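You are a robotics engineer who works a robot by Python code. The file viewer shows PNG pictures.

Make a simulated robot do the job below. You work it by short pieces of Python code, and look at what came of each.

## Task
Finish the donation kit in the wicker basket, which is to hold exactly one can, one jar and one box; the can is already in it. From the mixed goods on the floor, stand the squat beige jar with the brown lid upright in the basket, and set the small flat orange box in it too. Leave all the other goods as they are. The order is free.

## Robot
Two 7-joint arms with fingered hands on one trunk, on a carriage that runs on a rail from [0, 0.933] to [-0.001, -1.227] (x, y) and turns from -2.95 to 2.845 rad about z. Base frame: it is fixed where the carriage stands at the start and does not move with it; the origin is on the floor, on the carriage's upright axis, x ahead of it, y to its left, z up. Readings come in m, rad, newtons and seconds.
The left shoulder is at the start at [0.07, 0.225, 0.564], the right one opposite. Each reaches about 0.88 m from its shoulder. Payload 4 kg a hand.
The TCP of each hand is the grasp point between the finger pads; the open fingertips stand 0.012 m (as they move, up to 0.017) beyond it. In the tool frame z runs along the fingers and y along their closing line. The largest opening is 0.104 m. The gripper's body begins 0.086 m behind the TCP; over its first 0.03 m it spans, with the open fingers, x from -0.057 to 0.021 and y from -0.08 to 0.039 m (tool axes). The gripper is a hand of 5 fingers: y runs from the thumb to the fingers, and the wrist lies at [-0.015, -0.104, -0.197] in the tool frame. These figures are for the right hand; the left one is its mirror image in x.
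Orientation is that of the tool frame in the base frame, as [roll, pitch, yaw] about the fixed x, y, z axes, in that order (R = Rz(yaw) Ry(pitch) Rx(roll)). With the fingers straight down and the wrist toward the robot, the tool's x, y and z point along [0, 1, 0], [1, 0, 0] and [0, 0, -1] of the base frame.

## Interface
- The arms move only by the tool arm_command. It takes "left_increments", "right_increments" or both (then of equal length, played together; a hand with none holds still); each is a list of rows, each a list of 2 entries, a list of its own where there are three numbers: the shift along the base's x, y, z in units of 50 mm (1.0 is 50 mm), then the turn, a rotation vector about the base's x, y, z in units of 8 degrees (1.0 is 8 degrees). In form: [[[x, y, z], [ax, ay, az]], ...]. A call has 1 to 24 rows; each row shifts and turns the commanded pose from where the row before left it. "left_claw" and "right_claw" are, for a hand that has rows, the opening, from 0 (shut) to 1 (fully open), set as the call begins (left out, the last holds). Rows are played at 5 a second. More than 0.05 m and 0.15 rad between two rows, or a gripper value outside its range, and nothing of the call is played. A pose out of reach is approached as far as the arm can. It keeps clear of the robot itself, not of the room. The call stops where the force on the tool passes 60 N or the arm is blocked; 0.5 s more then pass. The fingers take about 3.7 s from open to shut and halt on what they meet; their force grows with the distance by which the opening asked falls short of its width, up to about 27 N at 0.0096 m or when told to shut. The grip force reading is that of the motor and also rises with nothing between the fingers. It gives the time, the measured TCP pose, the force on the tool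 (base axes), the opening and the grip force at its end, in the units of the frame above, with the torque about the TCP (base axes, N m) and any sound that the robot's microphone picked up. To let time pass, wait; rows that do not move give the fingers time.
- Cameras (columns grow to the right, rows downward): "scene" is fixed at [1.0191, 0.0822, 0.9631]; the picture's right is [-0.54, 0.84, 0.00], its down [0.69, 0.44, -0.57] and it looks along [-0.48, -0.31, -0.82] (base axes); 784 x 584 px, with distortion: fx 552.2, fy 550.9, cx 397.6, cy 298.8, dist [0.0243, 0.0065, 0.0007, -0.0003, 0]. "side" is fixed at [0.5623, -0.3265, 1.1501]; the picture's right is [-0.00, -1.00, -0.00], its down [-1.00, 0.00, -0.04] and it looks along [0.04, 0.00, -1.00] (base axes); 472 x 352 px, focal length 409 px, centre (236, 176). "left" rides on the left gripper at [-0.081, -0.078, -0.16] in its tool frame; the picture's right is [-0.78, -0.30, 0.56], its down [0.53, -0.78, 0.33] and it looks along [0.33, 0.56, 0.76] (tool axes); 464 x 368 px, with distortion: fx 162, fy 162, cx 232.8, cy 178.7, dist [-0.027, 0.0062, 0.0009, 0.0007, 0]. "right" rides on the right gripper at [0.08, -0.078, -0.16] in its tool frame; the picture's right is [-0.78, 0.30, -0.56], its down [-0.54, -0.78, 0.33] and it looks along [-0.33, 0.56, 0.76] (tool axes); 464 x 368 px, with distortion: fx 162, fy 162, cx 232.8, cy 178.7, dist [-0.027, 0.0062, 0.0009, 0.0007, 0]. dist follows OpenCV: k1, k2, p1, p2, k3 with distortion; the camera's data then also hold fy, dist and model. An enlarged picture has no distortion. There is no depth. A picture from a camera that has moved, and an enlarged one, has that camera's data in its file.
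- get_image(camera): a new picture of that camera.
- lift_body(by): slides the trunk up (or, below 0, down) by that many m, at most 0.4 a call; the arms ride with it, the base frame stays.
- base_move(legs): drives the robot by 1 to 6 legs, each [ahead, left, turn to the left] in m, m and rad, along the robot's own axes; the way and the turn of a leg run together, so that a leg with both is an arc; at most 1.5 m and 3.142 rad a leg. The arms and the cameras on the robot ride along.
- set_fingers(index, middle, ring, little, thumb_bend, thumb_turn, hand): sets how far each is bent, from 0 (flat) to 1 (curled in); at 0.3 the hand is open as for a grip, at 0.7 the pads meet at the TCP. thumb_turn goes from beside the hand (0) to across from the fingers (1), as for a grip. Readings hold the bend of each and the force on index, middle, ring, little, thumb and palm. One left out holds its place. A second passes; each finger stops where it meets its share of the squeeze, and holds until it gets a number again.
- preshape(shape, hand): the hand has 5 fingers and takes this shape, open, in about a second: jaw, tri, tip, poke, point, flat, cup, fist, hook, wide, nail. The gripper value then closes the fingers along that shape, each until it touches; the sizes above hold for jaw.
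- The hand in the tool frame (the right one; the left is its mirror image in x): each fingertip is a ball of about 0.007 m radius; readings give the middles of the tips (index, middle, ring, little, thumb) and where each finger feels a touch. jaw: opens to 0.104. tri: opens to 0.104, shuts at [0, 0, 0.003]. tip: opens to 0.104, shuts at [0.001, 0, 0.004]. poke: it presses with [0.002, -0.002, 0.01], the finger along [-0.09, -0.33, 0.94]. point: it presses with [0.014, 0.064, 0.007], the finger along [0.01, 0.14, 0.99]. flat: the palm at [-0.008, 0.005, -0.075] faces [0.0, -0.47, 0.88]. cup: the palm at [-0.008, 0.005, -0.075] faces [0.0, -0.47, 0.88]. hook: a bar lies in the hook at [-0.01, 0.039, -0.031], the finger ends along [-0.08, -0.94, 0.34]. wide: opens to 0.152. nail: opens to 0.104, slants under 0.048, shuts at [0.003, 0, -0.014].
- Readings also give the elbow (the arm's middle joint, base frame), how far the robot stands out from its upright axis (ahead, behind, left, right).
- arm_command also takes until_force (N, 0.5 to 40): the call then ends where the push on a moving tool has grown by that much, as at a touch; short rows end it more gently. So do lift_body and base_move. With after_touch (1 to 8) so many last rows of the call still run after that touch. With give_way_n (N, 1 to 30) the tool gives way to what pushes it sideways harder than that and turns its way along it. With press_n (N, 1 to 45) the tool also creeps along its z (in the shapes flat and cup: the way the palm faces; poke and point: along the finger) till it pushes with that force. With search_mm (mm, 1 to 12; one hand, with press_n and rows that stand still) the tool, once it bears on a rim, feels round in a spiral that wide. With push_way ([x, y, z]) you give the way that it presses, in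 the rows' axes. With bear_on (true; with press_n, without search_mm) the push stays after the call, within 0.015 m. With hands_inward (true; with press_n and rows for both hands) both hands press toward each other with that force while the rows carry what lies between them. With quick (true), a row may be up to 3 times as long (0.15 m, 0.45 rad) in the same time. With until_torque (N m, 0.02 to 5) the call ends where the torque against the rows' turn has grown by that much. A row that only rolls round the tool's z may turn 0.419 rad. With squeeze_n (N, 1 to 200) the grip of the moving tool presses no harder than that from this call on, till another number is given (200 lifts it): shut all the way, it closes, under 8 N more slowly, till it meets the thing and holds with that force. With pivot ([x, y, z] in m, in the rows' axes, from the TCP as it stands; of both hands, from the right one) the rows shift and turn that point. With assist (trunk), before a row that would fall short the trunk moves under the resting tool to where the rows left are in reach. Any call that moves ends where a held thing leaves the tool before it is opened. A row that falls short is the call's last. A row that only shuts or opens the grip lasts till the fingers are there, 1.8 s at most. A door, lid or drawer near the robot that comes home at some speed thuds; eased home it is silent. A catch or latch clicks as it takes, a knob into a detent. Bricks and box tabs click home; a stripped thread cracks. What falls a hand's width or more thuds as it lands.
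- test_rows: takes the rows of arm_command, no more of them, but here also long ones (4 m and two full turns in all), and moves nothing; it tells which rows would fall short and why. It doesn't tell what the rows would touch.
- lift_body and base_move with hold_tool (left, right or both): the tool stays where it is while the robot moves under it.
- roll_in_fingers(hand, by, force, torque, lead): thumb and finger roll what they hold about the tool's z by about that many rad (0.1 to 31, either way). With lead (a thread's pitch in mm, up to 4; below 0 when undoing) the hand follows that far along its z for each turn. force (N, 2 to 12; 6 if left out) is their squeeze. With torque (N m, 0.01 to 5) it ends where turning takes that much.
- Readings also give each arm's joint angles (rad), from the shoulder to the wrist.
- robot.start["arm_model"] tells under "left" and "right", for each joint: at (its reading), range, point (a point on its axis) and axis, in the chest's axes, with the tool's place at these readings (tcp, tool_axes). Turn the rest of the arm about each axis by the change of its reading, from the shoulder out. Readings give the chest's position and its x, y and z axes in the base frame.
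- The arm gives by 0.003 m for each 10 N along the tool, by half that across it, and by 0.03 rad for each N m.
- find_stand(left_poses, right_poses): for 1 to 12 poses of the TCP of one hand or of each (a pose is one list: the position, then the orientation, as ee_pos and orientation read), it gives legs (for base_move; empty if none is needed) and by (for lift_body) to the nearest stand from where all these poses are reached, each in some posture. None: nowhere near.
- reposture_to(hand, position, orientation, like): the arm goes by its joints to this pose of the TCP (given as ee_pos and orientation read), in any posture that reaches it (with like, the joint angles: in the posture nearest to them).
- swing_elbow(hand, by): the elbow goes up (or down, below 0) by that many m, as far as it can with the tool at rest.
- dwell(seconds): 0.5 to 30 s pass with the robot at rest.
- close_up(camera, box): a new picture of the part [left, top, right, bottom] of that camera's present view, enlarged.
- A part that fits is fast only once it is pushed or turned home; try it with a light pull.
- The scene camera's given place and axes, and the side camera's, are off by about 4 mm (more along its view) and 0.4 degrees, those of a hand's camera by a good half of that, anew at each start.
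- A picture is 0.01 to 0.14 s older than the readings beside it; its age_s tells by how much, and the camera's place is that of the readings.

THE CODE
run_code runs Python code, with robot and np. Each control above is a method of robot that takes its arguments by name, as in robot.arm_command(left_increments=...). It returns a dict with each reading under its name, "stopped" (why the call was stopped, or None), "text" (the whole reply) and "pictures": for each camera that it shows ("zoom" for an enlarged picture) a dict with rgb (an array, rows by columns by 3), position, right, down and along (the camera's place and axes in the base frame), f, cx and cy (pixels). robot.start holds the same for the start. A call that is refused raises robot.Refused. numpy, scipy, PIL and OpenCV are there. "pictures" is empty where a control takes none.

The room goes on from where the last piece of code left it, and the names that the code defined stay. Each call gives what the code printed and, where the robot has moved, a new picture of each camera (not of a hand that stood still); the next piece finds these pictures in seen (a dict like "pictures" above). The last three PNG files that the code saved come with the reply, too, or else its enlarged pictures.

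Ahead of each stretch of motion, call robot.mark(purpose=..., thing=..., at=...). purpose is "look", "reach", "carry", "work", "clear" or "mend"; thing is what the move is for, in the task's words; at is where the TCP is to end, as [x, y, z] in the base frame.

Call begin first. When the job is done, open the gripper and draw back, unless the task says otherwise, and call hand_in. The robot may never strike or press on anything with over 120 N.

Request:
begin()

```text
The code runs in /workdir/runs/start0.
clock: 0.0
left_ee_pos: [0.5068, 0.0724, 0.2557]
left_orientation: [3.141, 0.0, 1.571]
left_force: [0.2, 0.0, -0.1]
left_wrist_torque: [0.01, -0.01, -0.01]
left_width: 0.1038
left_gripper_force: 0.0
left_shape: jaw
left_bend: [0.3, 0.3, 0.3, 0.3, 0.3, 0.97]
left_finger forces: [0.0, 0.0, 0.1, 0.1, 0.0, 0.0]
left_fingertips: [[-0.0063, 0.0579, 0.0032], [0.0106, 0.059, 0.0041], [0.028, 0.0595, 0.0005], [0.0434, 0.0569, -0.0196], [-0.0011, -0.0591, 0.0027]]
left_joint angles: [0.337, 0.04, -0.483, 2.054, -0.11, -1.761, 0.452]
left_elbow: [0.2006, 0.2295, 0.251]
right_ee_pos: [0.4082, -0.2887, 0.1801]
right_orientation: [3.141, 0.0, 1.571]
right_force: [0.0, -0.2, -0.1]
right_wrist_torque: [-0.01, -0.01, -0.02]
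right_width: 0.1036
right_gripper_force: 0.1
right_shape: jaw
right_bend: [0.3, 0.3, 0.3, 0.3, 0.3, 0.97]
right_finger forces: [0.0, 0.1, 0.0, 0.0, 0.0, 0.0]
right_fingertips: [[0.0064, 0.0568, 0.0026], [-0.0111, 0.0588, 0.0039], [-0.0281, 0.0589, 0.0007], [-0.0433, 0.0568, -0.0191], [0.0003, -0.0589, 0.0023]]
right_joint angles: [-0.258, 0.579, 0.002, 2.292, 0.358, -1.319, 0.382]
right_elbow: [0.0196, -0.4106, 0.2829]
trunk travel left (down, up): [-0.059, 0.881]
robot x, y, heading: [-0.0019, 0.0016, -0.003]
stands out: [0.583, 0.228, 1.153, 1.447]
chest position: [0.0008, 0.0006, 0.5638]
chest axes: [[1.0, 0.0, 0.0], [0.0, 1.0, 0.0], [0.0, 0.0, 1.0]]
at 0 s; pictures: scene, right, left, side
```

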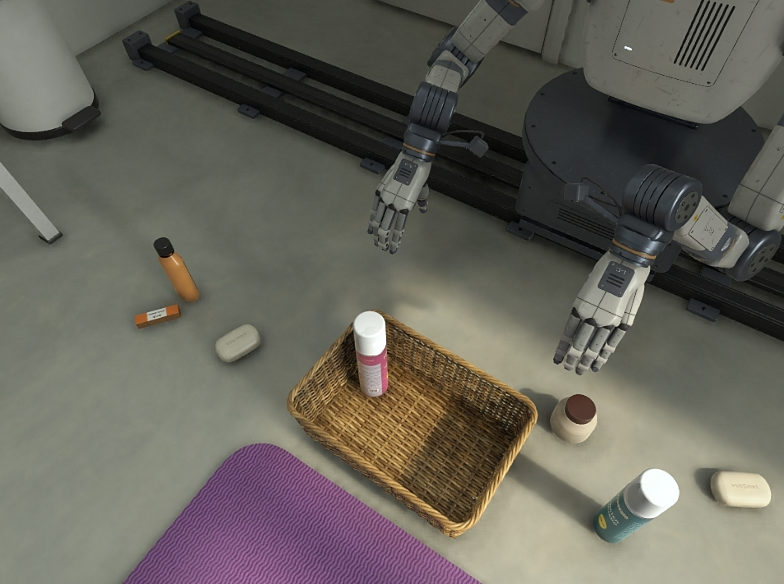

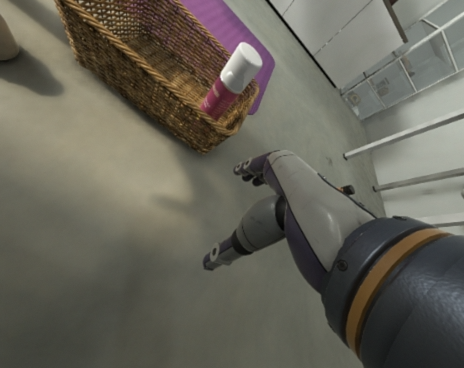

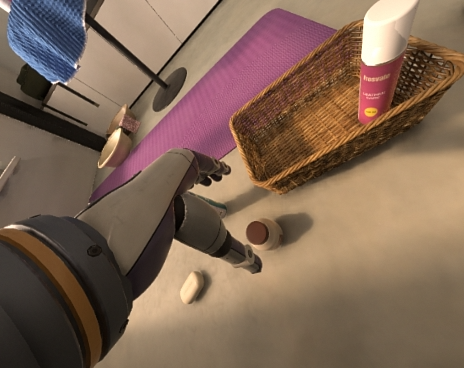

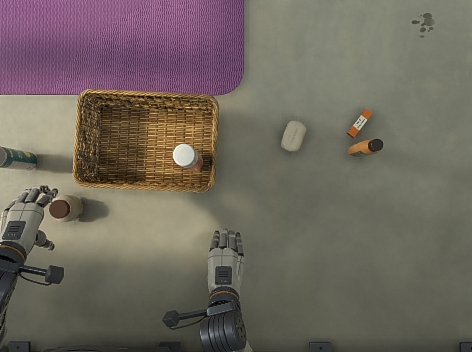

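```python
from PIL import Image
import json
print(robot.start.keys())
for k,v in robot.start['pictures'].items():
    print(k,{a:b for a,b in v.items() if a!='rgb'})
print(robot.start['arm_model'])
Z={}
def zoom(cam,box,name):
    r=robot.close_up(camera=cam,box=box)
    p=r['pictures']['zoom']
    Z[name]=p
    Image.fromarray(p['rgb']).save(name+'.png')
    print(name,p['rgb'].shape,{a:b for a,b in p.items() if a!='rgb'})
    return p
zoom('scene',[110,225,240,345],'s_box')
zoom('side',[325,95,405,170],'d_box')
zoom('scene',[515,370,645,470],'s_jar')
```

```text
dict_keys(['stopped', 'text', 'clock', 'left_ee_pos', 'left_orientation', 'left_force', 'left_wrist_torque', 'left_width', 'left_gripper_force', 'left_shape', 'left_bend', 'left_finger forces', 'left_fingertips', 'left_joint angles', 'left_elbow', 'right_ee_pos', 'right_orientation', 'right_force', 'right_wrist_torque', 'right_width', 'right_gripper_force', 'right_shape', 'right_bend', 'right_finger forces', 'right_fingertips', 'right_joint angles', 'right_elbow', 'trunk travel left (down, up)', 'robot x, y, heading', 'stands out', 'chest position', 'chest axes', 'pictures', 'arm_model'])
scene {'position': array([1.0191, 0.0822, 0.9631]), 'right': array([-0.5356,  0.8445,  0.    ]), 'down': array([ 0.6921,  0.439 , -0.5729]), 'along': array([-0.4838, -0.3069, -0.8196]), 'f': 552.2, 'cx': 397.6, 'cy': 298.8, 'fy': 550.9, 'dist': array([ 0.0243,  0.0065,  0.0007, -0.0003,  0.    ]), 'model': 'radial', 'age_s': 0.142}
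right {'position': array([ 0.3296, -0.2103,  0.3399]), 'right': array([ 0.2975, -0.7755,  0.5569]), 'down': array([-0.7764, -0.5359, -0.3316]), 'along': array([ 0.5556, -0.3338, -0.7616]), 'f': 162.0, 'cx': 232.8, 'cy': 178.7, 'fy': 162.0, 'dist': array([-0.027 ,  0.0062,  0.0009,  0.0007,  0.    ]), 'model': 'radial', 'age_s': 0.109}
left {'position': array([ 0.4277, -0.0066,  0.4147]), 'right': array([-0.2958, -0.7763, -0.5565]), 'down': array([-0.7782,  0.5337, -0.3309]), 'along': array([ 0.5539,  0.3352, -0.7622]), 'f': 162.0, 'cx': 232.8, 'cy': 178.7, 'fy': 162.0, 'dist': array([-0.027 ,  0.0062,  0.0009,  0.0007,  0.    ]), 'model': 'radial', 'age_s': 0.119}
side {'position': array([ 0.5623, -0.3265,  1.1501]), 'right': array([-5.e-04, -1.e+00, -8.e-04]), 'down': array([-9.993e-01,  5.000e-04, -3.830e-02]), 'along': array([ 3.830e-02,  7.000e-04, -9.993e-01]), 'f': 409.0, 'cx': 236.0, 'cy': 176.0, 'age_s': 0.129}
{'left': {'at': [0.33685, 0.03944, -0.48293, 2.05495, -0.1103, -1.76139, 0.45221], 'range': [[-1.15192, 2.96706], [-0.40143, 2.56563], [-2.56563, 2.56563], [0.03491, 2.51327], [-2.86234, 2.86234], [-2.00713, 2.00713], [-3.00197, 3.00197]], 'point': [[0.07, 0.155, 0.0], [0.07, 0.225, 0.0], [0.1037, 0.229, -0.0962], [0.1991, 0.2291, -0.3151], [0.2734, 0.1816, -0.2594], [0.4021, 0.0882, -0.1108], [0.4352, 0.0882, -0.1547]], 'axis': [[0.0, -1.0, 0.0], [0.9438, 0.0, 0.3305], [-0.3302, -0.0394, 0.9431], [-0.4267, -0.885, -0.1864], [-0.5915, 0.429, -0.6827], [-0.3488, -0.8995, -0.263], [-0.6018, -0.0001, 0.7987]], 'slides': [False, False, False, False, False, False, False], 'tcp': [0.5065, 0.0733, -0.308], 'tool_axes': [[-0.0002, 1.0, 0.0001], [1.0, 0.0002, -0.0001], [-0.0001, 0.0001, -1.0]]}, 'right': {'at': [-0.25848, 0.57997, 0.00122, 2.29232, 0.35867, -1.31999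, 0.3817], 'range': [[-1.15192, 2.96706], [-0.40143, 2.56563], [-2.56563, 2.56563], [0.03491, 2.51327], [-2.86234, 2.86234], [-2.00713, 2.00713], [-3.00197, 3.00197]], 'point': [[0.07, -0.155, 0.0], [0.07, -0.225, 0.0], [0.0482, -0.2809, -0.0825], [0.0166, -0.4114, -0.28], [0.115, -0.3826, -0.2605], [0.3037, -0.304, -0.1859], [0.3368, -0.304, -0.2298]], 'axis': [[0.0, -1.0, 0.0], [-0.9668, 0.0, 0.2556], [-0.2138, -0.548, -0.8087], [0.139, -0.8364, 0.5301], [0.8672, 0.3613, 0.3427], [0.298, -0.9279, 0.2242], [0.6017, 0.0003, -0.7987]], 'slides': [False, False, False, False, False, False, False], 'tcp': [0.4081, -0.2889, -0.3832], 'tool_axes': [[-0.0005, 1.0, 0.0], [1.0, 0.0005, -0.0001], [-0.0001, 0.0, -1.0]]}}
s_box (585, 784, 3) {'position': array([1.0191, 0.0822, 0.9631]), 'right': array([-0.5356,  0.8445,  0.    ]), 'down': array([ 0.6921,  0.439 , -0.5729]), 'along': array([-0.4838, -0.3069, -0.8196]), 'f': 2689.8, 'cx': 1470.1, 'cy': 359.6, 'age_s': 0.142}
d_box (352, 472, 3) {'position': array([ 0.5623, -0.3265,  1.1501]), 'right': array([-5.e-04, -1.e+00, -8.e-04]), 'down': array([-9.993e-01,  5.000e-04, -3.830e-02]), 'along': array([ 3.830e-02,  7.000e-04, -9.993e-01]), 'f': 1919.4, 'cx': -369.4, 'cy': 380.2, 'age_s': 0.129}
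s_jar (585, 784, 3) {'position': array([1.0191, 0.0822, 0.9631]), 'right': array([-0.5356,  0.8445,  0.    ]), 'down': array([ 0.6921,  0.439 , -0.5729]), 'along': array([-0.4838, -0.3069, -0.8196]), 'f': 3230.9, 'cx': -670.1, 'cy': -414.9, 'age_s': 0.142}
at 0 s; pictures: s_box.png, d_box.png, s_jar.png
```

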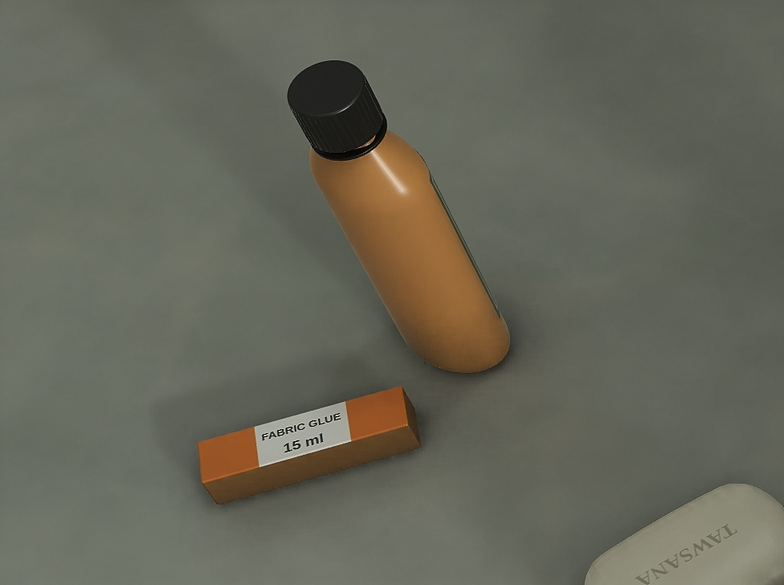

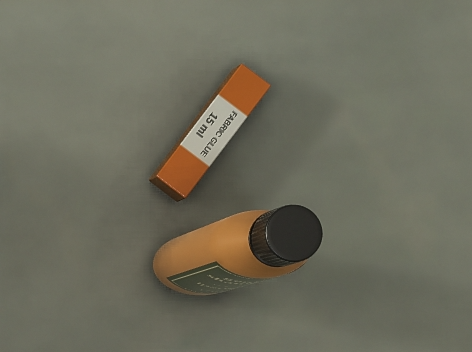

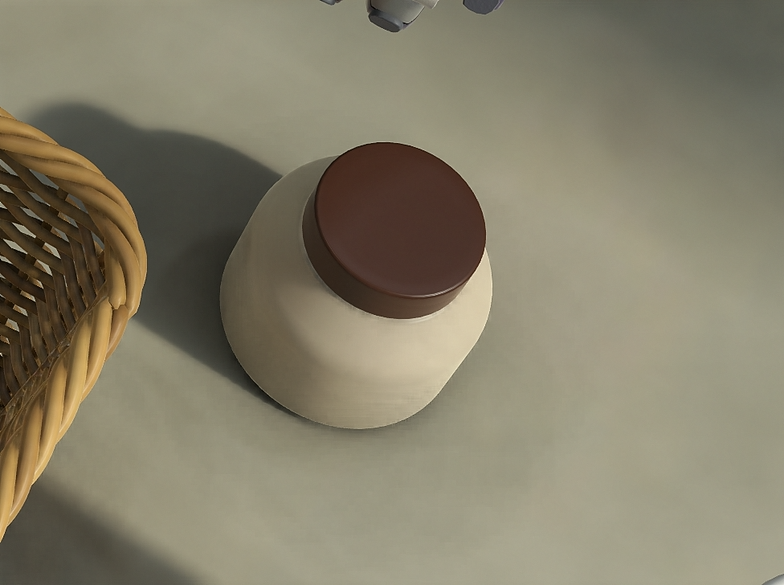

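```python
zoom('side',[28,178,108,238],'d_jar')
zoom('side',[60,78,230,205],'d_bas')
zoom('scene',[270,295,560,545],'s_bas')
```

```text
d_jar (352, 472, 3) {'position': array([ 0.5623, -0.3265,  1.1501]), 'right': array([-5.e-04, -1.e+00, -8.e-04]), 'down': array([-9.993e-01,  5.000e-04, -3.830e-02]), 'along': array([ 3.830e-02,  7.000e-04, -9.993e-01]), 'f': 2399.3, 'cx': 1221.6, 'cy': -11.7, 'age_s': 0.129}
d_bas (352, 472, 3) {'position': array([ 0.5623, -0.3265,  1.1501]), 'right': array([-5.e-04, -1.e+00, -8.e-04]), 'down': array([-9.993e-01,  5.000e-04, -3.830e-02]), 'along': array([ 3.830e-02,  7.000e-04, -9.993e-01]), 'f': 1133.5, 'cx': 488.2, 'cy': 271.6, 'age_s': 0.129}
s_bas (585, 784, 3) {'position': array([1.0191, 0.0822, 0.9631]), 'right': array([-0.5356,  0.8445,  0.    ]), 'down': array([ 0.6921,  0.439 , -0.5729]), 'along': array([-0.4838, -0.3069, -0.8196]), 'f': 1296.2, 'cx': 351.3, 'cy': 9.0, 'age_s': 0.142}
at 0 s; pictures: d_jar.png, d_bas.png, s_bas.png
```

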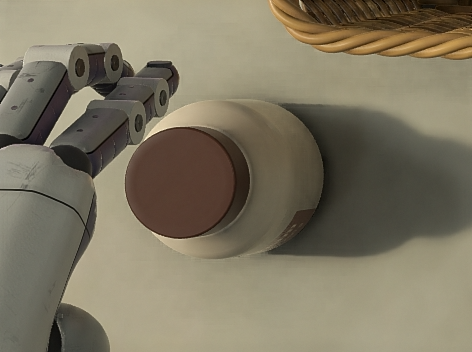

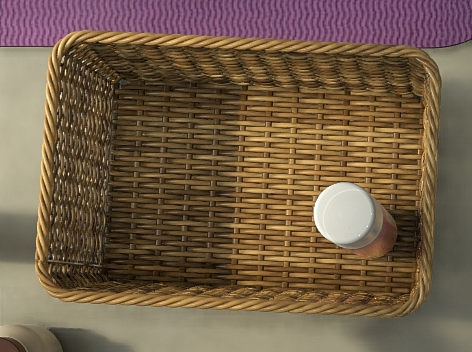

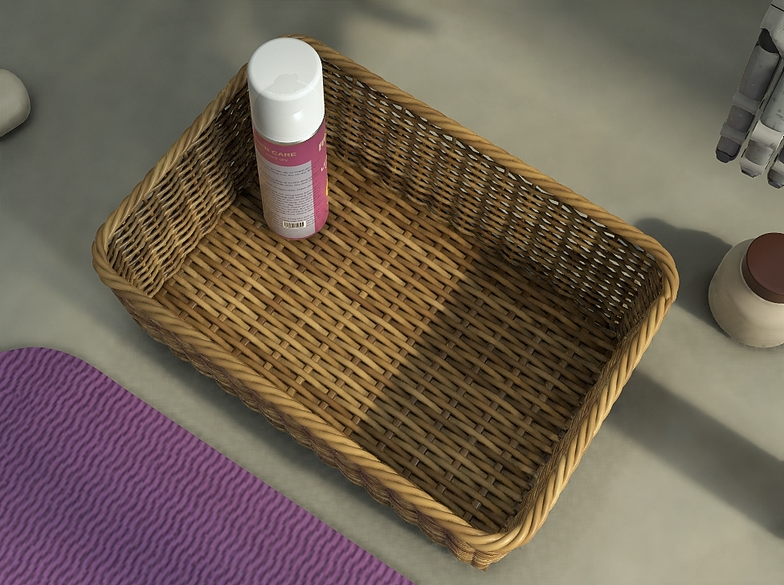

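```python
import cv2
def ray(p,u,v):
    fy=p.get('fy',p['f'])
    if 'dist' in p:
        K=np.array([[p['f'],0,p['cx']],[0,fy,p['cy']],[0,0,1]])
        x,y=cv2.undistortPoints(np.array([[[u,v]]],float),K,np.array(p['dist'],float))[0,0]
    else:
        x,y=(u-p['cx'])/p['f'],(v-p['cy'])/fy
    d=np.array(p['right'])*x+np.array(p['down'])*y+np.array(p['along'])
    return np.array(p['position']),d/np.linalg.norm(d)
def onz(p,u,v,z):
    o,d=ray(p,u,v); return o+d*(z-o[2])/d[2]
def tri(*obs):
    A=np.zeros((3,3));b=np.zeros(3)
    R=[ray(*o) for o in obs]
    for o,d in R:
        M=np.eye(3)-np.outer(d,d);A+=M;b+=M@o
    X=np.linalg.solve(A,b)
    return X.round(4),[round(float(np.linalg.norm(np.cross(X-o,d))),4) for o,d in R]
def proj(p,X):
    X=np.atleast_2d(X)-np.array(p['position'])
    x=X@p['right'];y=X@p['down'];z=X@p['along']
    x=x/z;y=y/z
    if 'dist' in p:
        k1,k2,p1,p2,k3=p['dist'];r2=x*x+y*y
        g=1+k1*r2+k2*r2**2+k3*r2**3
        x,y=x*g+2*p1*x*y+p2*(r2+2*x*x),y*g+p1*(r2+2*y*y)+2*p2*x*y
    return np.c_[p['cx']+p['f']*x,p['cy']+p.get('fy',p['f'])*y]
np.set_printoptions(precision=4,suppress=True)
print('lid',tri((Z['s_jar'],401,219),(Z['d_jar'],180,182)))
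print('bottle cap',tri((Z['s_box'],326,87),(Z['d_box'],294,233)))
print('can top',tri((Z['s_bas'],284,67),(Z['d_bas'],343,213)))
for a,b in [((198,442),(271,85)),((202,482),(242,64)),((402,386),(186,197)),((408,424),(157,176))]:
    print('box',tri((Z['s_box'],*a),(Z['d_box'],*b)))
print('box bottom',tri((Z['s_box'],421,445),(Z['d_box'],149,180)))
print(onz(Z['s_box'],421,445,0),onz(Z['s_box'],217,504,0),onz(Z['d_box'],149,180,0),onz(Z['d_box'],178,201,0))
# basket corners rim
for a,b in [((100,255),(428,60)),((500,543),(63,42)),((668,280),(47,283)),((295,38),(412,303))]:
    print('rim',tri((Z['s_bas'],*a),(Z['d_bas'],*b)))
for b in [(120,82),(422,97),(106,280),(412,292)]:
    print('floor',onz(Z['d_bas'],*b,0.008))
zoom('scene',[570,440,784,584],'s_can2')
zoom('side',[0,130,80,190],'d_can2')
zoom('left',[225,200,305,265],'l_jar')
```

```text
lid (array([0.5176, 0.1393, 0.0749]), [0.0009, 0.0009])
bottle cap (array([ 0.6756, -0.6686,  0.1596]), [0.0011, 0.0011])
can top (array([ 0.6464, -0.2073,  0.2229]), [0.0007, 0.0007])
box (array([ 0.7815, -0.7078,  0.0099]), [0.0012, 0.0012])
box (array([ 0.7944, -0.6908,  0.0098]), [0.0009, 0.0009])
box (array([ 0.7143, -0.6563,  0.0092]), [0.0013, 0.0013])
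box (array([ 0.7271, -0.6392,  0.0097]), [0.001, 0.001])
box bottom (array([ 0.727 , -0.6388, -0.0064]), [0.001, 0.001])
[ 0.7283 -0.6332  0.    ] [ 0.7958 -0.6843  0.    ] [ 0.7268 -0.6378  0.    ] [ 0.7141 -0.6551  0.    ]
rim (array([ 0.7945, -0.2699,  0.1215]), [0.0013, 0.0013])
rim (array([0.812 , 0.0602, 0.1266]), [0.0015, 0.0015])
rim (array([0.593 , 0.0758, 0.1143]), [0.0021, 0.0021])
rim (array([ 0.572 , -0.2554,  0.1245]), [0.0019, 0.0019])
floor [0.7989 0.048  0.008 ]
floor [ 0.7833 -0.2586  0.008 ]
floor [0.5978 0.0597 0.008 ]
floor [ 0.5855 -0.2489  0.008 ]
s_can2 (585, 784, 3) {'position': array([1.0191, 0.0822, 0.9631]), 'right': array([-0.5356,  0.8445,  0.    ]), 'down': array([ 0.6921,  0.439 , -0.5729]), 'along': array([-0.4838, -0.3069, -0.8196]), 'f': 2061.6, 'cx': -637.7, 'cy': -495.7, 'age_s': 0.142}
d_can2 (352, 472, 3) {'position': array([ 0.5623, -0.3265,  1.1501]), 'right': array([-0.0005, -1.    , -0.0008]), 'down': array([-0.9993,  0.0005, -0.0383]), 'along': array([ 0.0383,  0.0007, -0.9993]), 'f': 2399.3, 'cx': 1384.5, 'cy': 269.9, 'age_s': 0.129}
l_jar (374, 464, 3) {'position': array([ 0.4277, -0.0066,  0.4147]), 'right': array([-0.2958, -0.7763, -0.5565]), 'down': array([-0.7782,  0.5337, -0.3309]), 'along': array([ 0.5539,  0.3352, -0.7622]), 'f': 919.3, 'cx': 47.4, 'cy': -120.9, 'age_s': 0.119}
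at 0 s; pictures: s_can2.png, d_can2.png, l_jar.png
```

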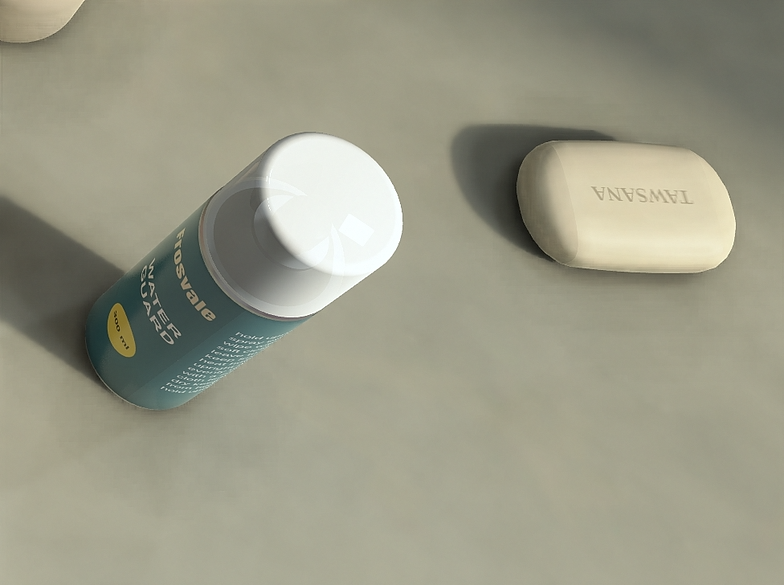

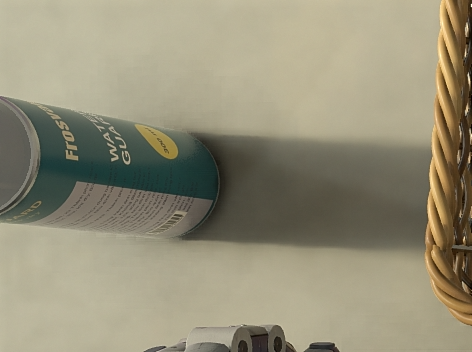

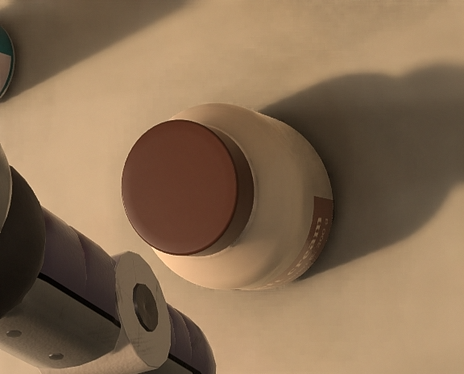

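```python
print('lid s+l',tri((Z['s_jar'],401,219),(Z['l_jar'],180,187)))
print('lid d+l',tri((Z['d_jar'],180,182),(Z['l_jar'],180,187)))
print('lid all',tri((Z['s_jar'],401,219),(Z['d_jar'],180,182),(Z['l_jar'],180,187)))
for z in (0.075,0.08,0.085):
    print(z,onz(Z['s_jar'],401,219,z),onz(Z['d_jar'],180,182,z),onz(Z['l_jar'],180,187,z))
print('lid dia',onz(Z['d_jar'],180,127,0.078)-onz(Z['d_jar'],180,238,0.078))
print('body dia',onz(Z['d_jar'],222,99,0.04)-onz(Z['d_jar'],222,259,0.04))
print('base', onz(Z['d_jar'],324,178,0.0),onz(Z['l_jar'],333,215,0.003))
print('teal can',onz(Z['d_can2'],221,183,0), onz(Z['d_can2'],165,128,0.01)-onz(Z['d_can2'],165,238,0.01),[onz(Z['s_can2'],335,203,z) for z in (0.18,0.2,0.22)],onz(Z['s_can2'],145,350,0))
def circ(c,r,z,n=80):
    t=np.linspace(0,2*np.pi,n);return np.c_[c[0]+r*np.cos(t),c[1]+r*np.sin(t),np.full(n,z)]
def overlay(p,curves,name):
    im=p['rgb'].copy()
    for c in curves:
        cv2.polylines(im,[proj(p,c).round().astype(np.int32)],False,(0,255,0),1)
    Image.fromarray(im).save(name)
zoom('right',[180,25,290,115],'r_can')
zoom('left',[330,0,450,130],'l_can')
zoom('side',[190,215,270,275],'d_rh')
```

```text
lid s+l (array([0.5174, 0.1382, 0.0728]), [0.0006, 0.0006])
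lid d+l (array([0.5171, 0.1381, 0.0756]), [0.0016, 0.0016])
lid all (array([0.5173, 0.1388, 0.0738]), [0.0002, 0.0017, 0.0015])
0.075 [0.5183 0.1386 0.075 ] [0.5171 0.1401 0.075 ] [0.517  0.1366 0.075 ]
0.08 [0.5211 0.1383 0.08  ] [0.5173 0.1379 0.08  ] [0.5157 0.1345 0.08  ]
0.085 [0.5239 0.138  0.085 ] [0.5175 0.1357 0.085 ] [0.5144 0.1324 0.085 ]
lid dia [0.0494 0.0008 0.    ]
body dia [0.0737 0.0011 0.    ]
base [0.5158 0.1037 0.    ] [0.497  0.1061 0.003 ]
teal can [0.6485 0.2334 0.    ] [0.0525 0.001  0.    ] [array([0.6314, 0.2678, 0.18  ]), array([0.6413, 0.2631, 0.2   ]), array([0.6512, 0.2584, 0.22  ])] [0.6509 0.2592 0.    ]
r_can (374, 464, 3) {'position': array([ 0.3296, -0.2103,  0.3399]), 'right': array([ 0.2975, -0.7755,  0.5569]), 'down': array([-0.7764, -0.5359, -0.3316]), 'along': array([ 0.5556, -0.3338, -0.7616]), 'f': 647.0, 'cx': 223.6, 'cy': 629.3, 'age_s': 0.109}
l_can (374, 464, 3) {'position': array([ 0.4277, -0.0066,  0.4147]), 'right': array([-0.2958, -0.7763, -0.5565]), 'down': array([-0.7782,  0.5337, -0.3309]), 'along': array([ 0.5539,  0.3352, -0.7622]), 'f': 447.9, 'cx': -211.0, 'cy': 510.1, 'age_s': 0.119}
d_rh (352, 472, 3) {'position': array([ 0.5623, -0.3265,  1.1501]), 'right': array([-0.0005, -1.    , -0.0008]), 'down': array([-0.9993,  0.0005, -0.0383]), 'along': array([ 0.0383,  0.0007, -0.9993]), 'f': 2399.3, 'cx': 271.2, 'cy': -228.8, 'age_s': 0.129}
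at 0 s; pictures: r_can.png, l_can.png, d_rh.png
```

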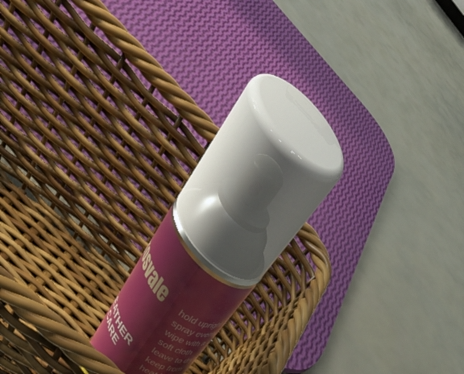

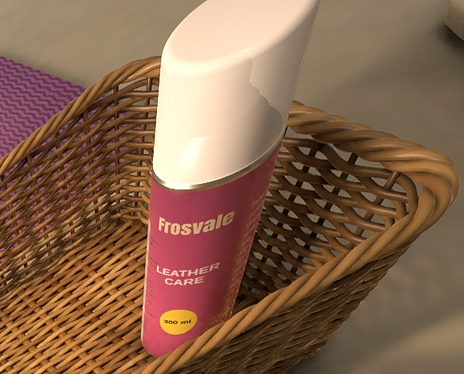

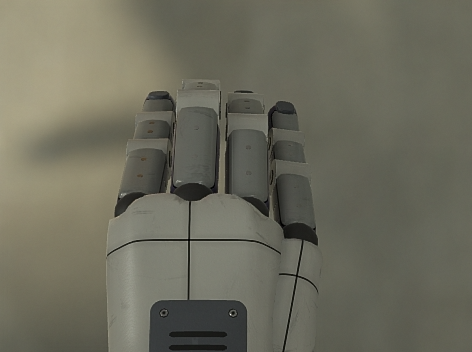

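```python
c=(0.5176,0.1393)
cur=[circ(c,0.0247,0.074),circ(c,0.0247,0.060),circ(c,0.037,0.04),circ(c,0.037,0.0)]
overlay(Z['s_jar'],cur,'o1.png');overlay(Z['d_jar'],cur,'o2.png')
zoom('right',[0,0,80,70],'r_jar')
overlay(Z['r_jar'],cur,'r_jar.png')
```

```text
r_jar (374, 464, 3) {'position': array([ 0.3296, -0.2103,  0.3399]), 'right': array([ 0.2975, -0.7755,  0.5569]), 'down': array([-0.7764, -0.5359, -0.3316]), 'along': array([ 0.5556, -0.3338, -0.7616]), 'f': 829.6, 'cx': 1250.2, 'cy': 947.6, 'age_s': 0.109}
at 0 s; pictures: o1.png, o2.png, r_jar.png
```

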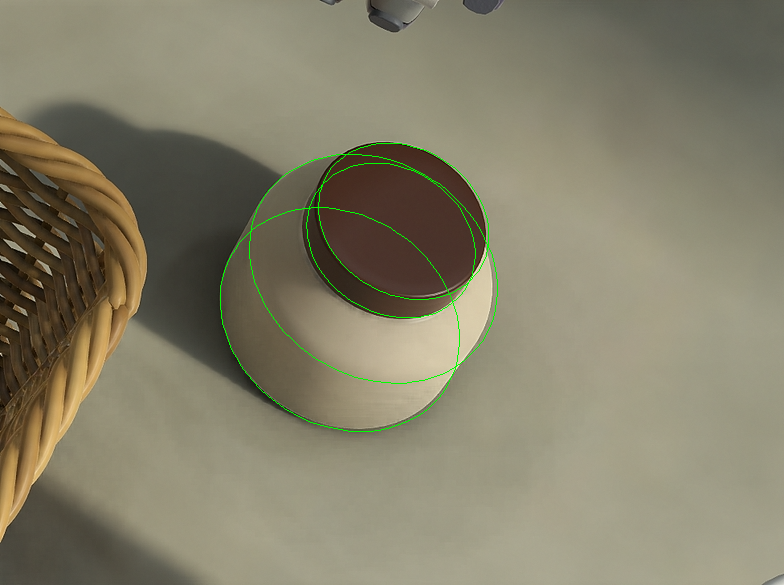

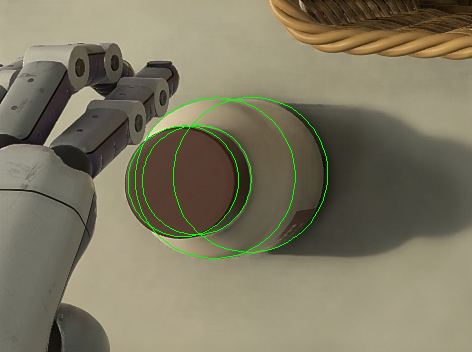

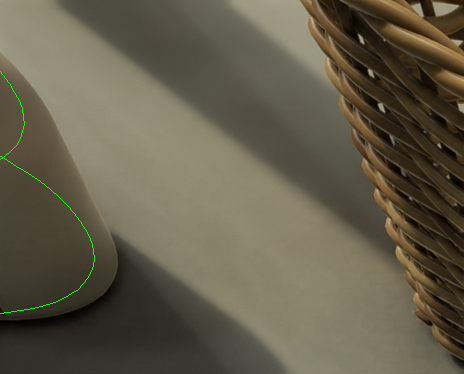

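```python
zoom('scene',[350,105,510,260],'s_rh')
zoom('side',[150,220,280,352],'d_rh')
zoom('scene',[530,160,720,385],'s_lh')
S=robot.start['pictures']['scene']
for n,px in dict(leg=(50,240),bin=(85,125),bin2=(40,138),cab=(550,63),cab2=(400,8),wall=(120,30),soap=(238,343),soap2=(741,489)).items(): print(n,onz(S,*px,0))
```

```text
s_rh (585, 784, 3) {'position': array([1.0191, 0.0822, 0.9631]), 'right': array([-0.5356,  0.8445,  0.    ]), 'down': array([ 0.6921,  0.439 , -0.5729]), 'along': array([-0.4838, -0.3069, -0.8196]), 'f': 2084.3, 'cx': 269.7, 'cy': 731.5, 'age_s': 0.142}
d_rh (352, 472, 3) {'position': array([ 0.5623, -0.3265,  1.1501]), 'right': array([-0.0005, -1.    , -0.0008]), 'down': array([-0.9993,  0.0005, -0.0383]), 'along': array([ 0.0383,  0.0007, -0.9993]), 'f': 1090.6, 'cx': 292.0, 'cy': -117.3, 'age_s': 0.129}
s_lh (585, 784, 3) {'position': array([1.0191, 0.0822, 0.9631]), 'right': array([-0.5356,  0.8445,  0.    ]), 'down': array([ 0.6921,  0.439 , -0.5729]), 'along': array([-0.4838, -0.3069, -0.8196]), 'f': 1435.1, 'cx': -195.2, 'cy': 360.7, 'age_s': 0.142}
leg [ 0.7353 -1.0334  0.    ]
bin [ 0.4176 -1.296   0.    ]
bin2 [ 0.5169 -1.3497  0.    ]
cab [-0.529  -0.3561  0.    ]
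cab2 [-0.5569 -0.9078  0.    ]
wall [ 0.0413 -1.5796  0.    ]
soap [ 0.7141 -0.4912  0.    ]
soap2 [0.4714 0.4246 0.    ]
at 0 s; pictures: s_rh.png, d_rh.png, s_lh.png
```

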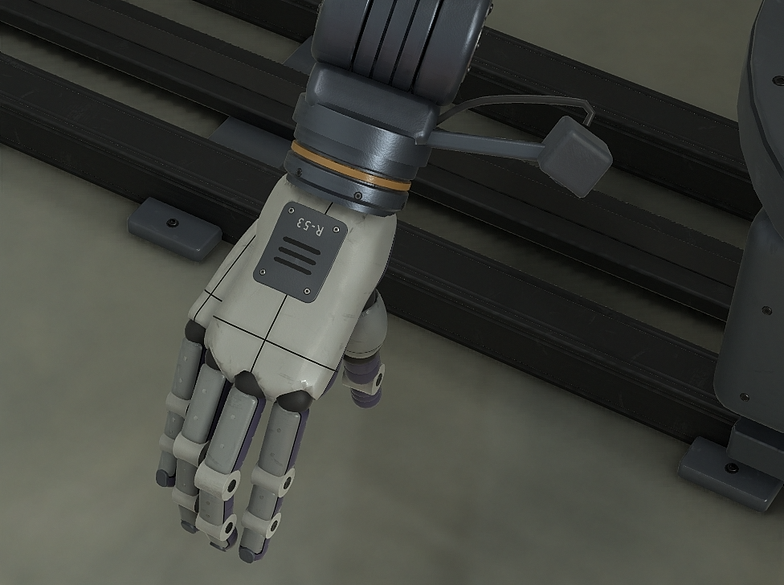

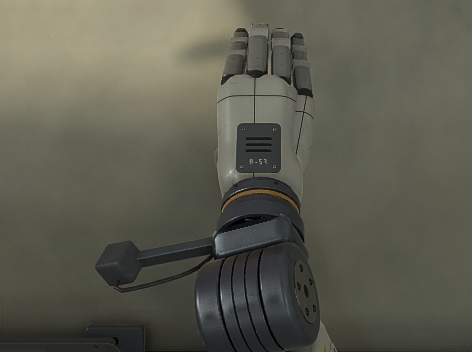

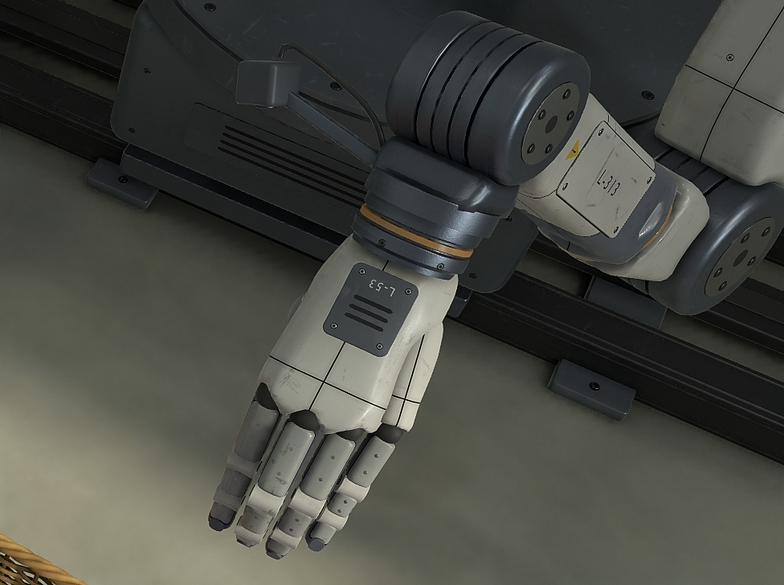

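```python
from scipy.spatial.transform import Rotation as Rot
st=robot.start
def pose(r,h): return np.array(r[h+'_ee_pos']),Rot.from_euler('xyz',r[h+'_orientation'])
P,Rr=pose(st,'right')
for n,a,b in [('cam',(576,157),(119,263)),('br0',(430,140),(213,246)),('br1',(543,152),(140,258))]:
    X,e=tri((Z['s_rh'],*a),(Z['d_rh'],*b)); print(n,X,e,Rr.inv().apply(X-P))
R0=Rot.from_matrix(np.array([[0,1,0],[1,0,0],[0,0,-1]]).T)
def ori(yaw,lean=0,pitch=0): return Rot.from_euler('z',yaw,degrees=True)*R0*Rot.from_euler('y',lean,degrees=True)*Rot.from_euler('x',pitch,degrees=True)
def P6(p,R): return [float(x) for x in p]+[float(x) for x in R.as_euler('xyz')]
print(robot.find_stand(right_poses=[P6([0.755,-0.671,0.012],ori(52.5)),P6([0.755,-0.671,0.2],ori(52.5))])['text'])
print(robot.find_stand(left_poses=[P6([0.5175,0.133,0.028],ori(0)),P6([0.70,-0.03,0.035],ori(0)),P6([0.70,-0.03,0.2],ori(0))])['text'])
print(robot.find_stand(right_poses=[P6([0.735,-0.14,0.02],ori(-40))])['text'])
```

```text
cam [ 0.3167 -0.2005  0.3466] [0.0007, 0.0007] [ 0.0882 -0.0914 -0.1666]
br0 [ 0.3254 -0.2685  0.3326] [0.0016, 0.0016] [ 0.0202 -0.0827 -0.1525]
br1 [ 0.3197 -0.2154  0.3448] [0.0006, 0.0006] [ 0.0733 -0.0884 -0.1648]
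legs: [[-0.0003, -0.6005, 0.0], [0.0, 0.0, 1.047]]
by: 0.0
legs: [[0.0, -0.0755, 0.0], [0.0, 0.0, -0.524]]
by: 0.0
legs: [[0.0, 0.0, 1.047]]
by: 0.0
at 0 s; pictures: scene, side
```

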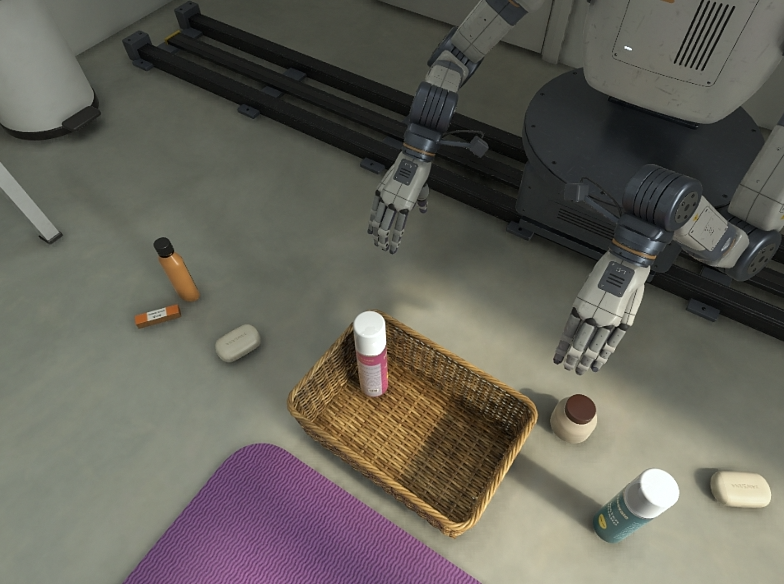

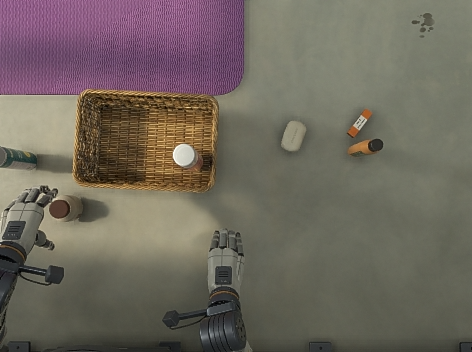

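```python
D=Z['d_bas']
for n,px in dict(far=(240,51),near=(240,291),left=(53,160),right=(424,180),faro=(240,37),nearo=(240,310),lefto=(41,160),righto=(438,180)).items(): print(n,onz(D,*px,0.122))
for n,px in dict(far=(270,89),near=(260,286),left=(113,180),right=(417,195)).items(): print(n,onz(D,*px,0.008))
Rc=st['pictures']['right']
for px in [(345,156),(375,189),(385,222)]: print('leg',onz(Rc,*px,0))
print('can base',onz(Z['s_bas'],296,212,0.008),tri((Z['s_bas'],296,212),(D,372,233)))
zoom('right',[330,60,464,250],'r_far')
zoom('left',[0,0,200,220],'l_far')
zoom('side',[75,90,165,190],'d_floor')
```

```text
far [ 0.8037 -0.0989  0.122 ]
near [ 0.5842 -0.1006  0.122 ]
left [0.7037 0.0708 0.122 ]
right [ 0.6852 -0.2674  0.122 ]
faro [ 0.8167 -0.0988  0.122 ]
nearo [ 0.567  -0.1007  0.122 ]
lefto [0.7037 0.0817 0.122 ]
righto [ 0.6852 -0.2801  0.122 ]
far [ 0.7916 -0.1044  0.008 ]
near [ 0.5917 -0.0957  0.008 ]
left [0.699  0.0538 0.008 ]
right [ 0.6836 -0.2538  0.008 ]
leg [ 1.2455 -1.049   0.    ]
leg [ 1.2456 -1.4687  0.    ]
leg [ 1.0008 -1.5125  0.    ]
can base [ 0.6488 -0.2058  0.008 ] (array([ 0.6458, -0.2078,  0.0007]), [0.0002, 0.0002])
r_far (374, 464, 3) {'position': array([ 0.3296, -0.2103,  0.3399]), 'right': array([ 0.2975, -0.7755,  0.5569]), 'down': array([-0.7764, -0.5359, -0.3316]), 'along': array([ 0.5556, -0.3338, -0.7616]), 'f': 310.1, 'cx': -3.3, 'cy': 234.2, 'age_s': 0.109}
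l_far (374, 464, 3) {'position': array([ 0.4277, -0.0066,  0.4147]), 'right': array([-0.2958, -0.7763, -0.5565]), 'down': array([-0.7782,  0.5337, -0.3309]), 'along': array([ 0.5539,  0.3352, -0.7622]), 'f': 266.5, 'cx': 401.4, 'cy': 304.1, 'age_s': 0.119}
d_floor (352, 472, 3) {'position': array([ 0.5623, -0.3265,  1.1501]), 'right': array([-0.0005, -1.    , -0.0008]), 'down': array([-0.9993,  0.0005, -0.0383]), 'along': array([ 0.0383,  0.0007, -0.9993]), 'f': 1439.6, 'cx': 644.3, 'cy': 302.7, 'age_s': 0.129}
at 0 s; pictures: r_far.png, l_far.png, d_floor.png
```

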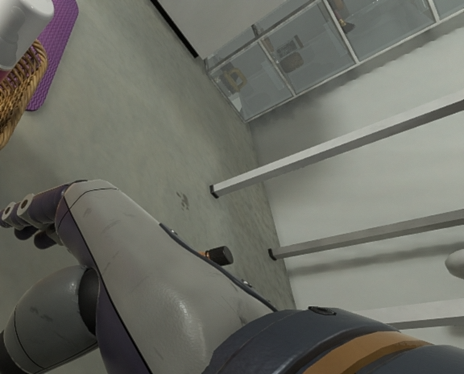

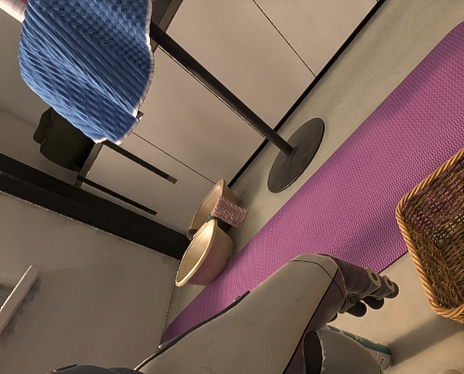

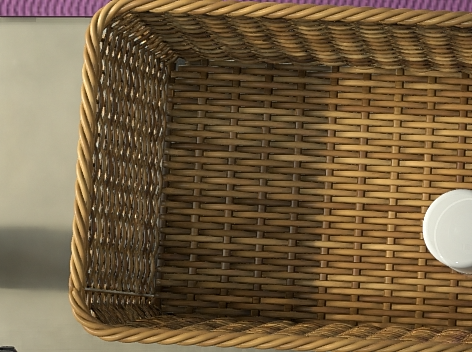

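```python
def seg(a,b,r,n=6):
    a=np.array(a,float);b=np.array(b,float)
    return [np.r_[a+(b-a)*t,r] for t in np.linspace(0,1,n)]
def hand_spheres(hand,w=0.104):
    S=[];h=w/2+0.007
    for x,dz in ((0.008,0),(-0.011,0),(-0.029,-0.003),(-0.047,-0.018)):
        mid=0.066-(0.059-h)*0.55
        S+=seg((x*1.1+0.002,0.03,-0.08),(x,mid,-0.04+dz/2),0.010,4)+seg((x,mid,-0.04+dz/2),(x,h,0.004+dz),0.008,4)
    for x in (0.004,-0.018,-0.04):
        S+=seg((x,-0.04,-0.12),(x,0.022,-0.09),0.018,4)
    S+=seg((0.003,-0.035,-0.095),(0.003,-0.054+(0.059-h)*0.5,-0.045),0.016,4)+seg((0,-0.056+(0.059-h)*0.5,-0.045),(0,-h,0.003),0.009,4)
    S+=seg((-0.015,-0.05,-0.126),(-0.015,-0.085,-0.172),0.036,3)+[np.array([-0.015,-0.104,-0.197,0.052])]
    S+=seg((0.02,-0.083,-0.152),(0.075,-0.088,-0.165),0.007)+[np.array([0.086,-0.088,-0.169,0.021])]
    S=np.array(S)
    if hand=='left':S[:,0]*=-1
    return S
def d_cyl(X,c,r,z0,z1):
    dr=np.hypot(X[:,0]-c[0],X[:,1]-c[1])-r;dz=np.maximum(X[:,2]-z1,z0-X[:,2])
    return np.where((dr>0)&(dz>0),np.hypot(dr,dz),np.maximum(dr,dz))
BC=np.array([0.693,-0.0995]);BA=np.radians(-3.1)
def d_basket(X):
    q=X[:,:2]-BC;c,s=np.cos(BA),np.sin(BA)
    u=np.abs(q[:,0]*c+q[:,1]*s);v=np.abs(-q[:,0]*s+q[:,1]*c)
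    t=np.clip(X[:,2]/0.13,0,1);rc=0.025
    a=u-(0.106+0.011*t-rc);b=v-(0.161+0.015*t-rc)
    sd=np.hypot(np.maximum(a,0),np.maximum(b,0))+np.minimum(np.maximum(a,b),0)-rc
    dr=np.abs(sd)-0.008;dz=X[:,2]-0.132
    return np.where((dr>0)&(dz>0),np.hypot(dr,dz),np.maximum(dr,dz))
OBS=dict(basket=d_basket,can=lambda X:d_cyl(X,(0.647,-0.207),0.026,0,0.228),teal=lambda X:d_cyl(X,(0.65,0.26),0.027,0,0.225),
 bottle=lambda X:np.minimum(d_cyl(X,(0.676,-0.667),0.0215,0,0.135),d_cyl(X,(0.676,-0.667),0.016,0,0.166)),soap=lambda X:d_cyl(X,(0.718,-0.485),0.046,0,0.03))
def clear(hand,p,R,w=0.104,extra={}):
    S=hand_spheres(hand,w);X=R.apply(S[:,:3])+np.array(p)
    return {k:round(float((f(X)-S[:,3]).min()),3) for k,f in {**OBS,**extra}.items()}
JAR=np.array([0.5175,0.1385,0])
for yaw in (0,-15,-30,-45):
    R=ori(yaw);p=JAR+[0,0,0.028]-R.apply([0.005,0,0])
    print('pick',yaw,clear('left',p,R))
    for jy in (-0.01,-0.02,-0.03):
        best=max(((min(min(clear('left',np.array([jx,jy,z])-R.apply([0.005,0,0]),R,0.1).values()) for z in (0.036,0.08,0.12,0.16)),round(jx,3)) for jx in np.arange(0.66,0.76,0.005)))
        print('  place',jy,best)
BOX=np.array([0.7547,-0.671,0])
for yaw in (52.5,57):
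  for lean in (0,5,10):
    for off in (-0.008,0,0.008):
        R=ori(yaw,lean);p=BOX+[0,0,0.016]-R.apply([off,0,0])
        print('box',yaw,lean,off,min(clear('right',p+[0,0,dz],R,0.05)['bottle'] for dz in (0,0.03,0.06,0.1)))
```

```text
pick 0 {'basket': 0.04, 'can': 0.288, 'teal': 0.067, 'bottle': 0.716, 'soap': 0.563}
  place -0.01 (0.017, np.float64(0.69))
  place -0.02 (0.026, np.float64(0.7))
  place -0.03 (0.028, np.float64(0.695))
pick -15 {'basket': 0.027, 'can': 0.287, 'teal': 0.077, 'bottle': 0.747, 'soap': 0.555}
  place -0.01 (0.025, np.float64(0.695))
  place -0.02 (0.027, np.float64(0.69))
  place -0.03 (0.027, np.float64(0.69))
pick -30 {'basket': 0.022, 'can': 0.275, 'teal': 0.091, 'bottle': 0.737, 'soap': 0.544}
  place -0.01 (0.02, np.float64(0.695))
  place -0.02 (0.026, np.float64(0.69))
  place -0.03 (0.026, np.float64(0.685))
pick -45 {'basket': 0.023, 'can': 0.268, 'teal': 0.1, 'bottle': 0.728, 'soap': 0.536}
  place -0.01 (0.013, np.float64(0.685))
  place -0.02 (0.021, np.float64(0.69))
  place -0.03 (0.029, np.float64(0.685))
box 52.5 0 -0.008 0.014
box 52.5 0 0 0.016
box 52.5 0 0.008 0.014
box 52.5 5 -0.008 0.019
box 52.5 5 0 0.017
box 52.5 5 0.008 0.016
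box 52.5 10 -0.008 0.022
box 52.5 10 0 0.021
box 52.5 10 0.008 0.022
box 57 0 -0.008 0.017
box 57 0 0 0.019
box 57 0 0.008 0.017
box 57 5 -0.008 0.022
box 57 5 0 0.021
box 57 5 0.008 0.02
box 57 10 -0.008 0.025
box 57 10 0 0.025
box 57 10 0.008 0.026
at 0 s; pictures: none, as the robot has not moved
```

```python
JP=np.array([0.693,-0.012,0])
ex=dict(jar=lambda X:np.minimum(d_cyl(X,JP,0.037,0,0.06),d_cyl(X,JP,0.025,0,0.087)))
def boxclear(p,R):
    X=R.apply(np.array([[x,0,0.007] for x in np.linspace(-0.036,0.036,7)]))+p
    return min(float(f(X).min())-0.013 for f in {**OBS,**ex}.values())
for yaw in (52,30,15,0,-15,-30,-45,-60):
    R=ori(yaw);res=[]
    for x in np.arange(0.66,0.78,0.01):
        for y in np.arange(-0.2,-0.05,0.01):
            c=min(min(min(clear('right',[x,y,z],R,0.045,ex).values()),boxclear(np.array([x,y,z]),R)) for z in (0.024,0.06,0.1,0.14,0.2))
            res.append((round(c,3),round(float(x),3),round(float(y),3)))
    print(yaw,sorted(res)[-3:])
def rows_path(p0,Ra,wps,step=0.04,astep=0.12):
    """wps: list of (pos,Rot[,step]) straight legs"""
    rows=[];p=np.array(p0,float);R=Ra
    for w in wps:
        q=np.array(w[0],float);Q=w[1];s=w[2] if len(w)>2 else step
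        rv=(Q*R.inv()).as_rotvec()
        n=max(1,int(np.ceil(np.linalg.norm(q-p)/s)),int(np.ceil(np.linalg.norm(rv)/astep)))
        rows+=[[((q-p)/n/0.05).tolist(),(np.degrees(rv)/n/8).tolist()]]*n
        p,R=q,Q
    return rows
pL,RL=pose(st,'left')
Rg=ori(-10);pg=JAR+[0,0,0.028]-Rg.apply([0.005,0,0])
Rp=ori(-15);pp=JP+[0,0,0.036]-Rp.apply([0.005,0,0])
rows=rows_path(pL,RL,[(pg+[0,0,0.1],Rg),(pg,Rg),(pg+[0,0,0.17],Rg),(pp+[0,0,0.16],Rp),(pp+[0,0,0.08],Rp),(pp,Rp)],step=0.1,astep=1)
print(robot.test_rows(left_increments=rows)['text'])
```

```text
52 [(-0.009, 0.72, -0.2), (-0.008, 0.71, -0.19), (-0.006, 0.72, -0.19)]
30 [(0.0, 0.66, -0.09), (0.001, 0.67, -0.09), (0.003, 0.66, -0.1)]
15 [(0.005, 0.69, -0.1), (0.008, 0.68, -0.1), (0.011, 0.67, -0.1)]
0 [(0.012, 0.7, -0.11), (0.013, 0.68, -0.11), (0.014, 0.71, -0.11)]
-15 [(0.016, 0.71, -0.12), (0.016, 0.72, -0.11), (0.018, 0.71, -0.11)]
-30 [(0.021, 0.7, -0.11), (0.023, 0.71, -0.12), (0.025, 0.71, -0.11)]
-45 [(0.022, 0.71, -0.12), (0.022, 0.72, -0.13), (0.023, 0.72, -0.12)]
-60 [(0.018, 0.73, -0.13), (0.018, 0.73, -0.12), (0.021, 0.72, -0.12)]
every row is in reach
left fingertips at the last pose, as now bent (base frame): [[0.746, -0.037, 0.033], [0.751, -0.021, 0.032], [0.757, -0.004, 0.036], [0.758, 0.011, 0.055], [0.635, -0.001, 0.034]]
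at 0 s; pictures: scene, side
```

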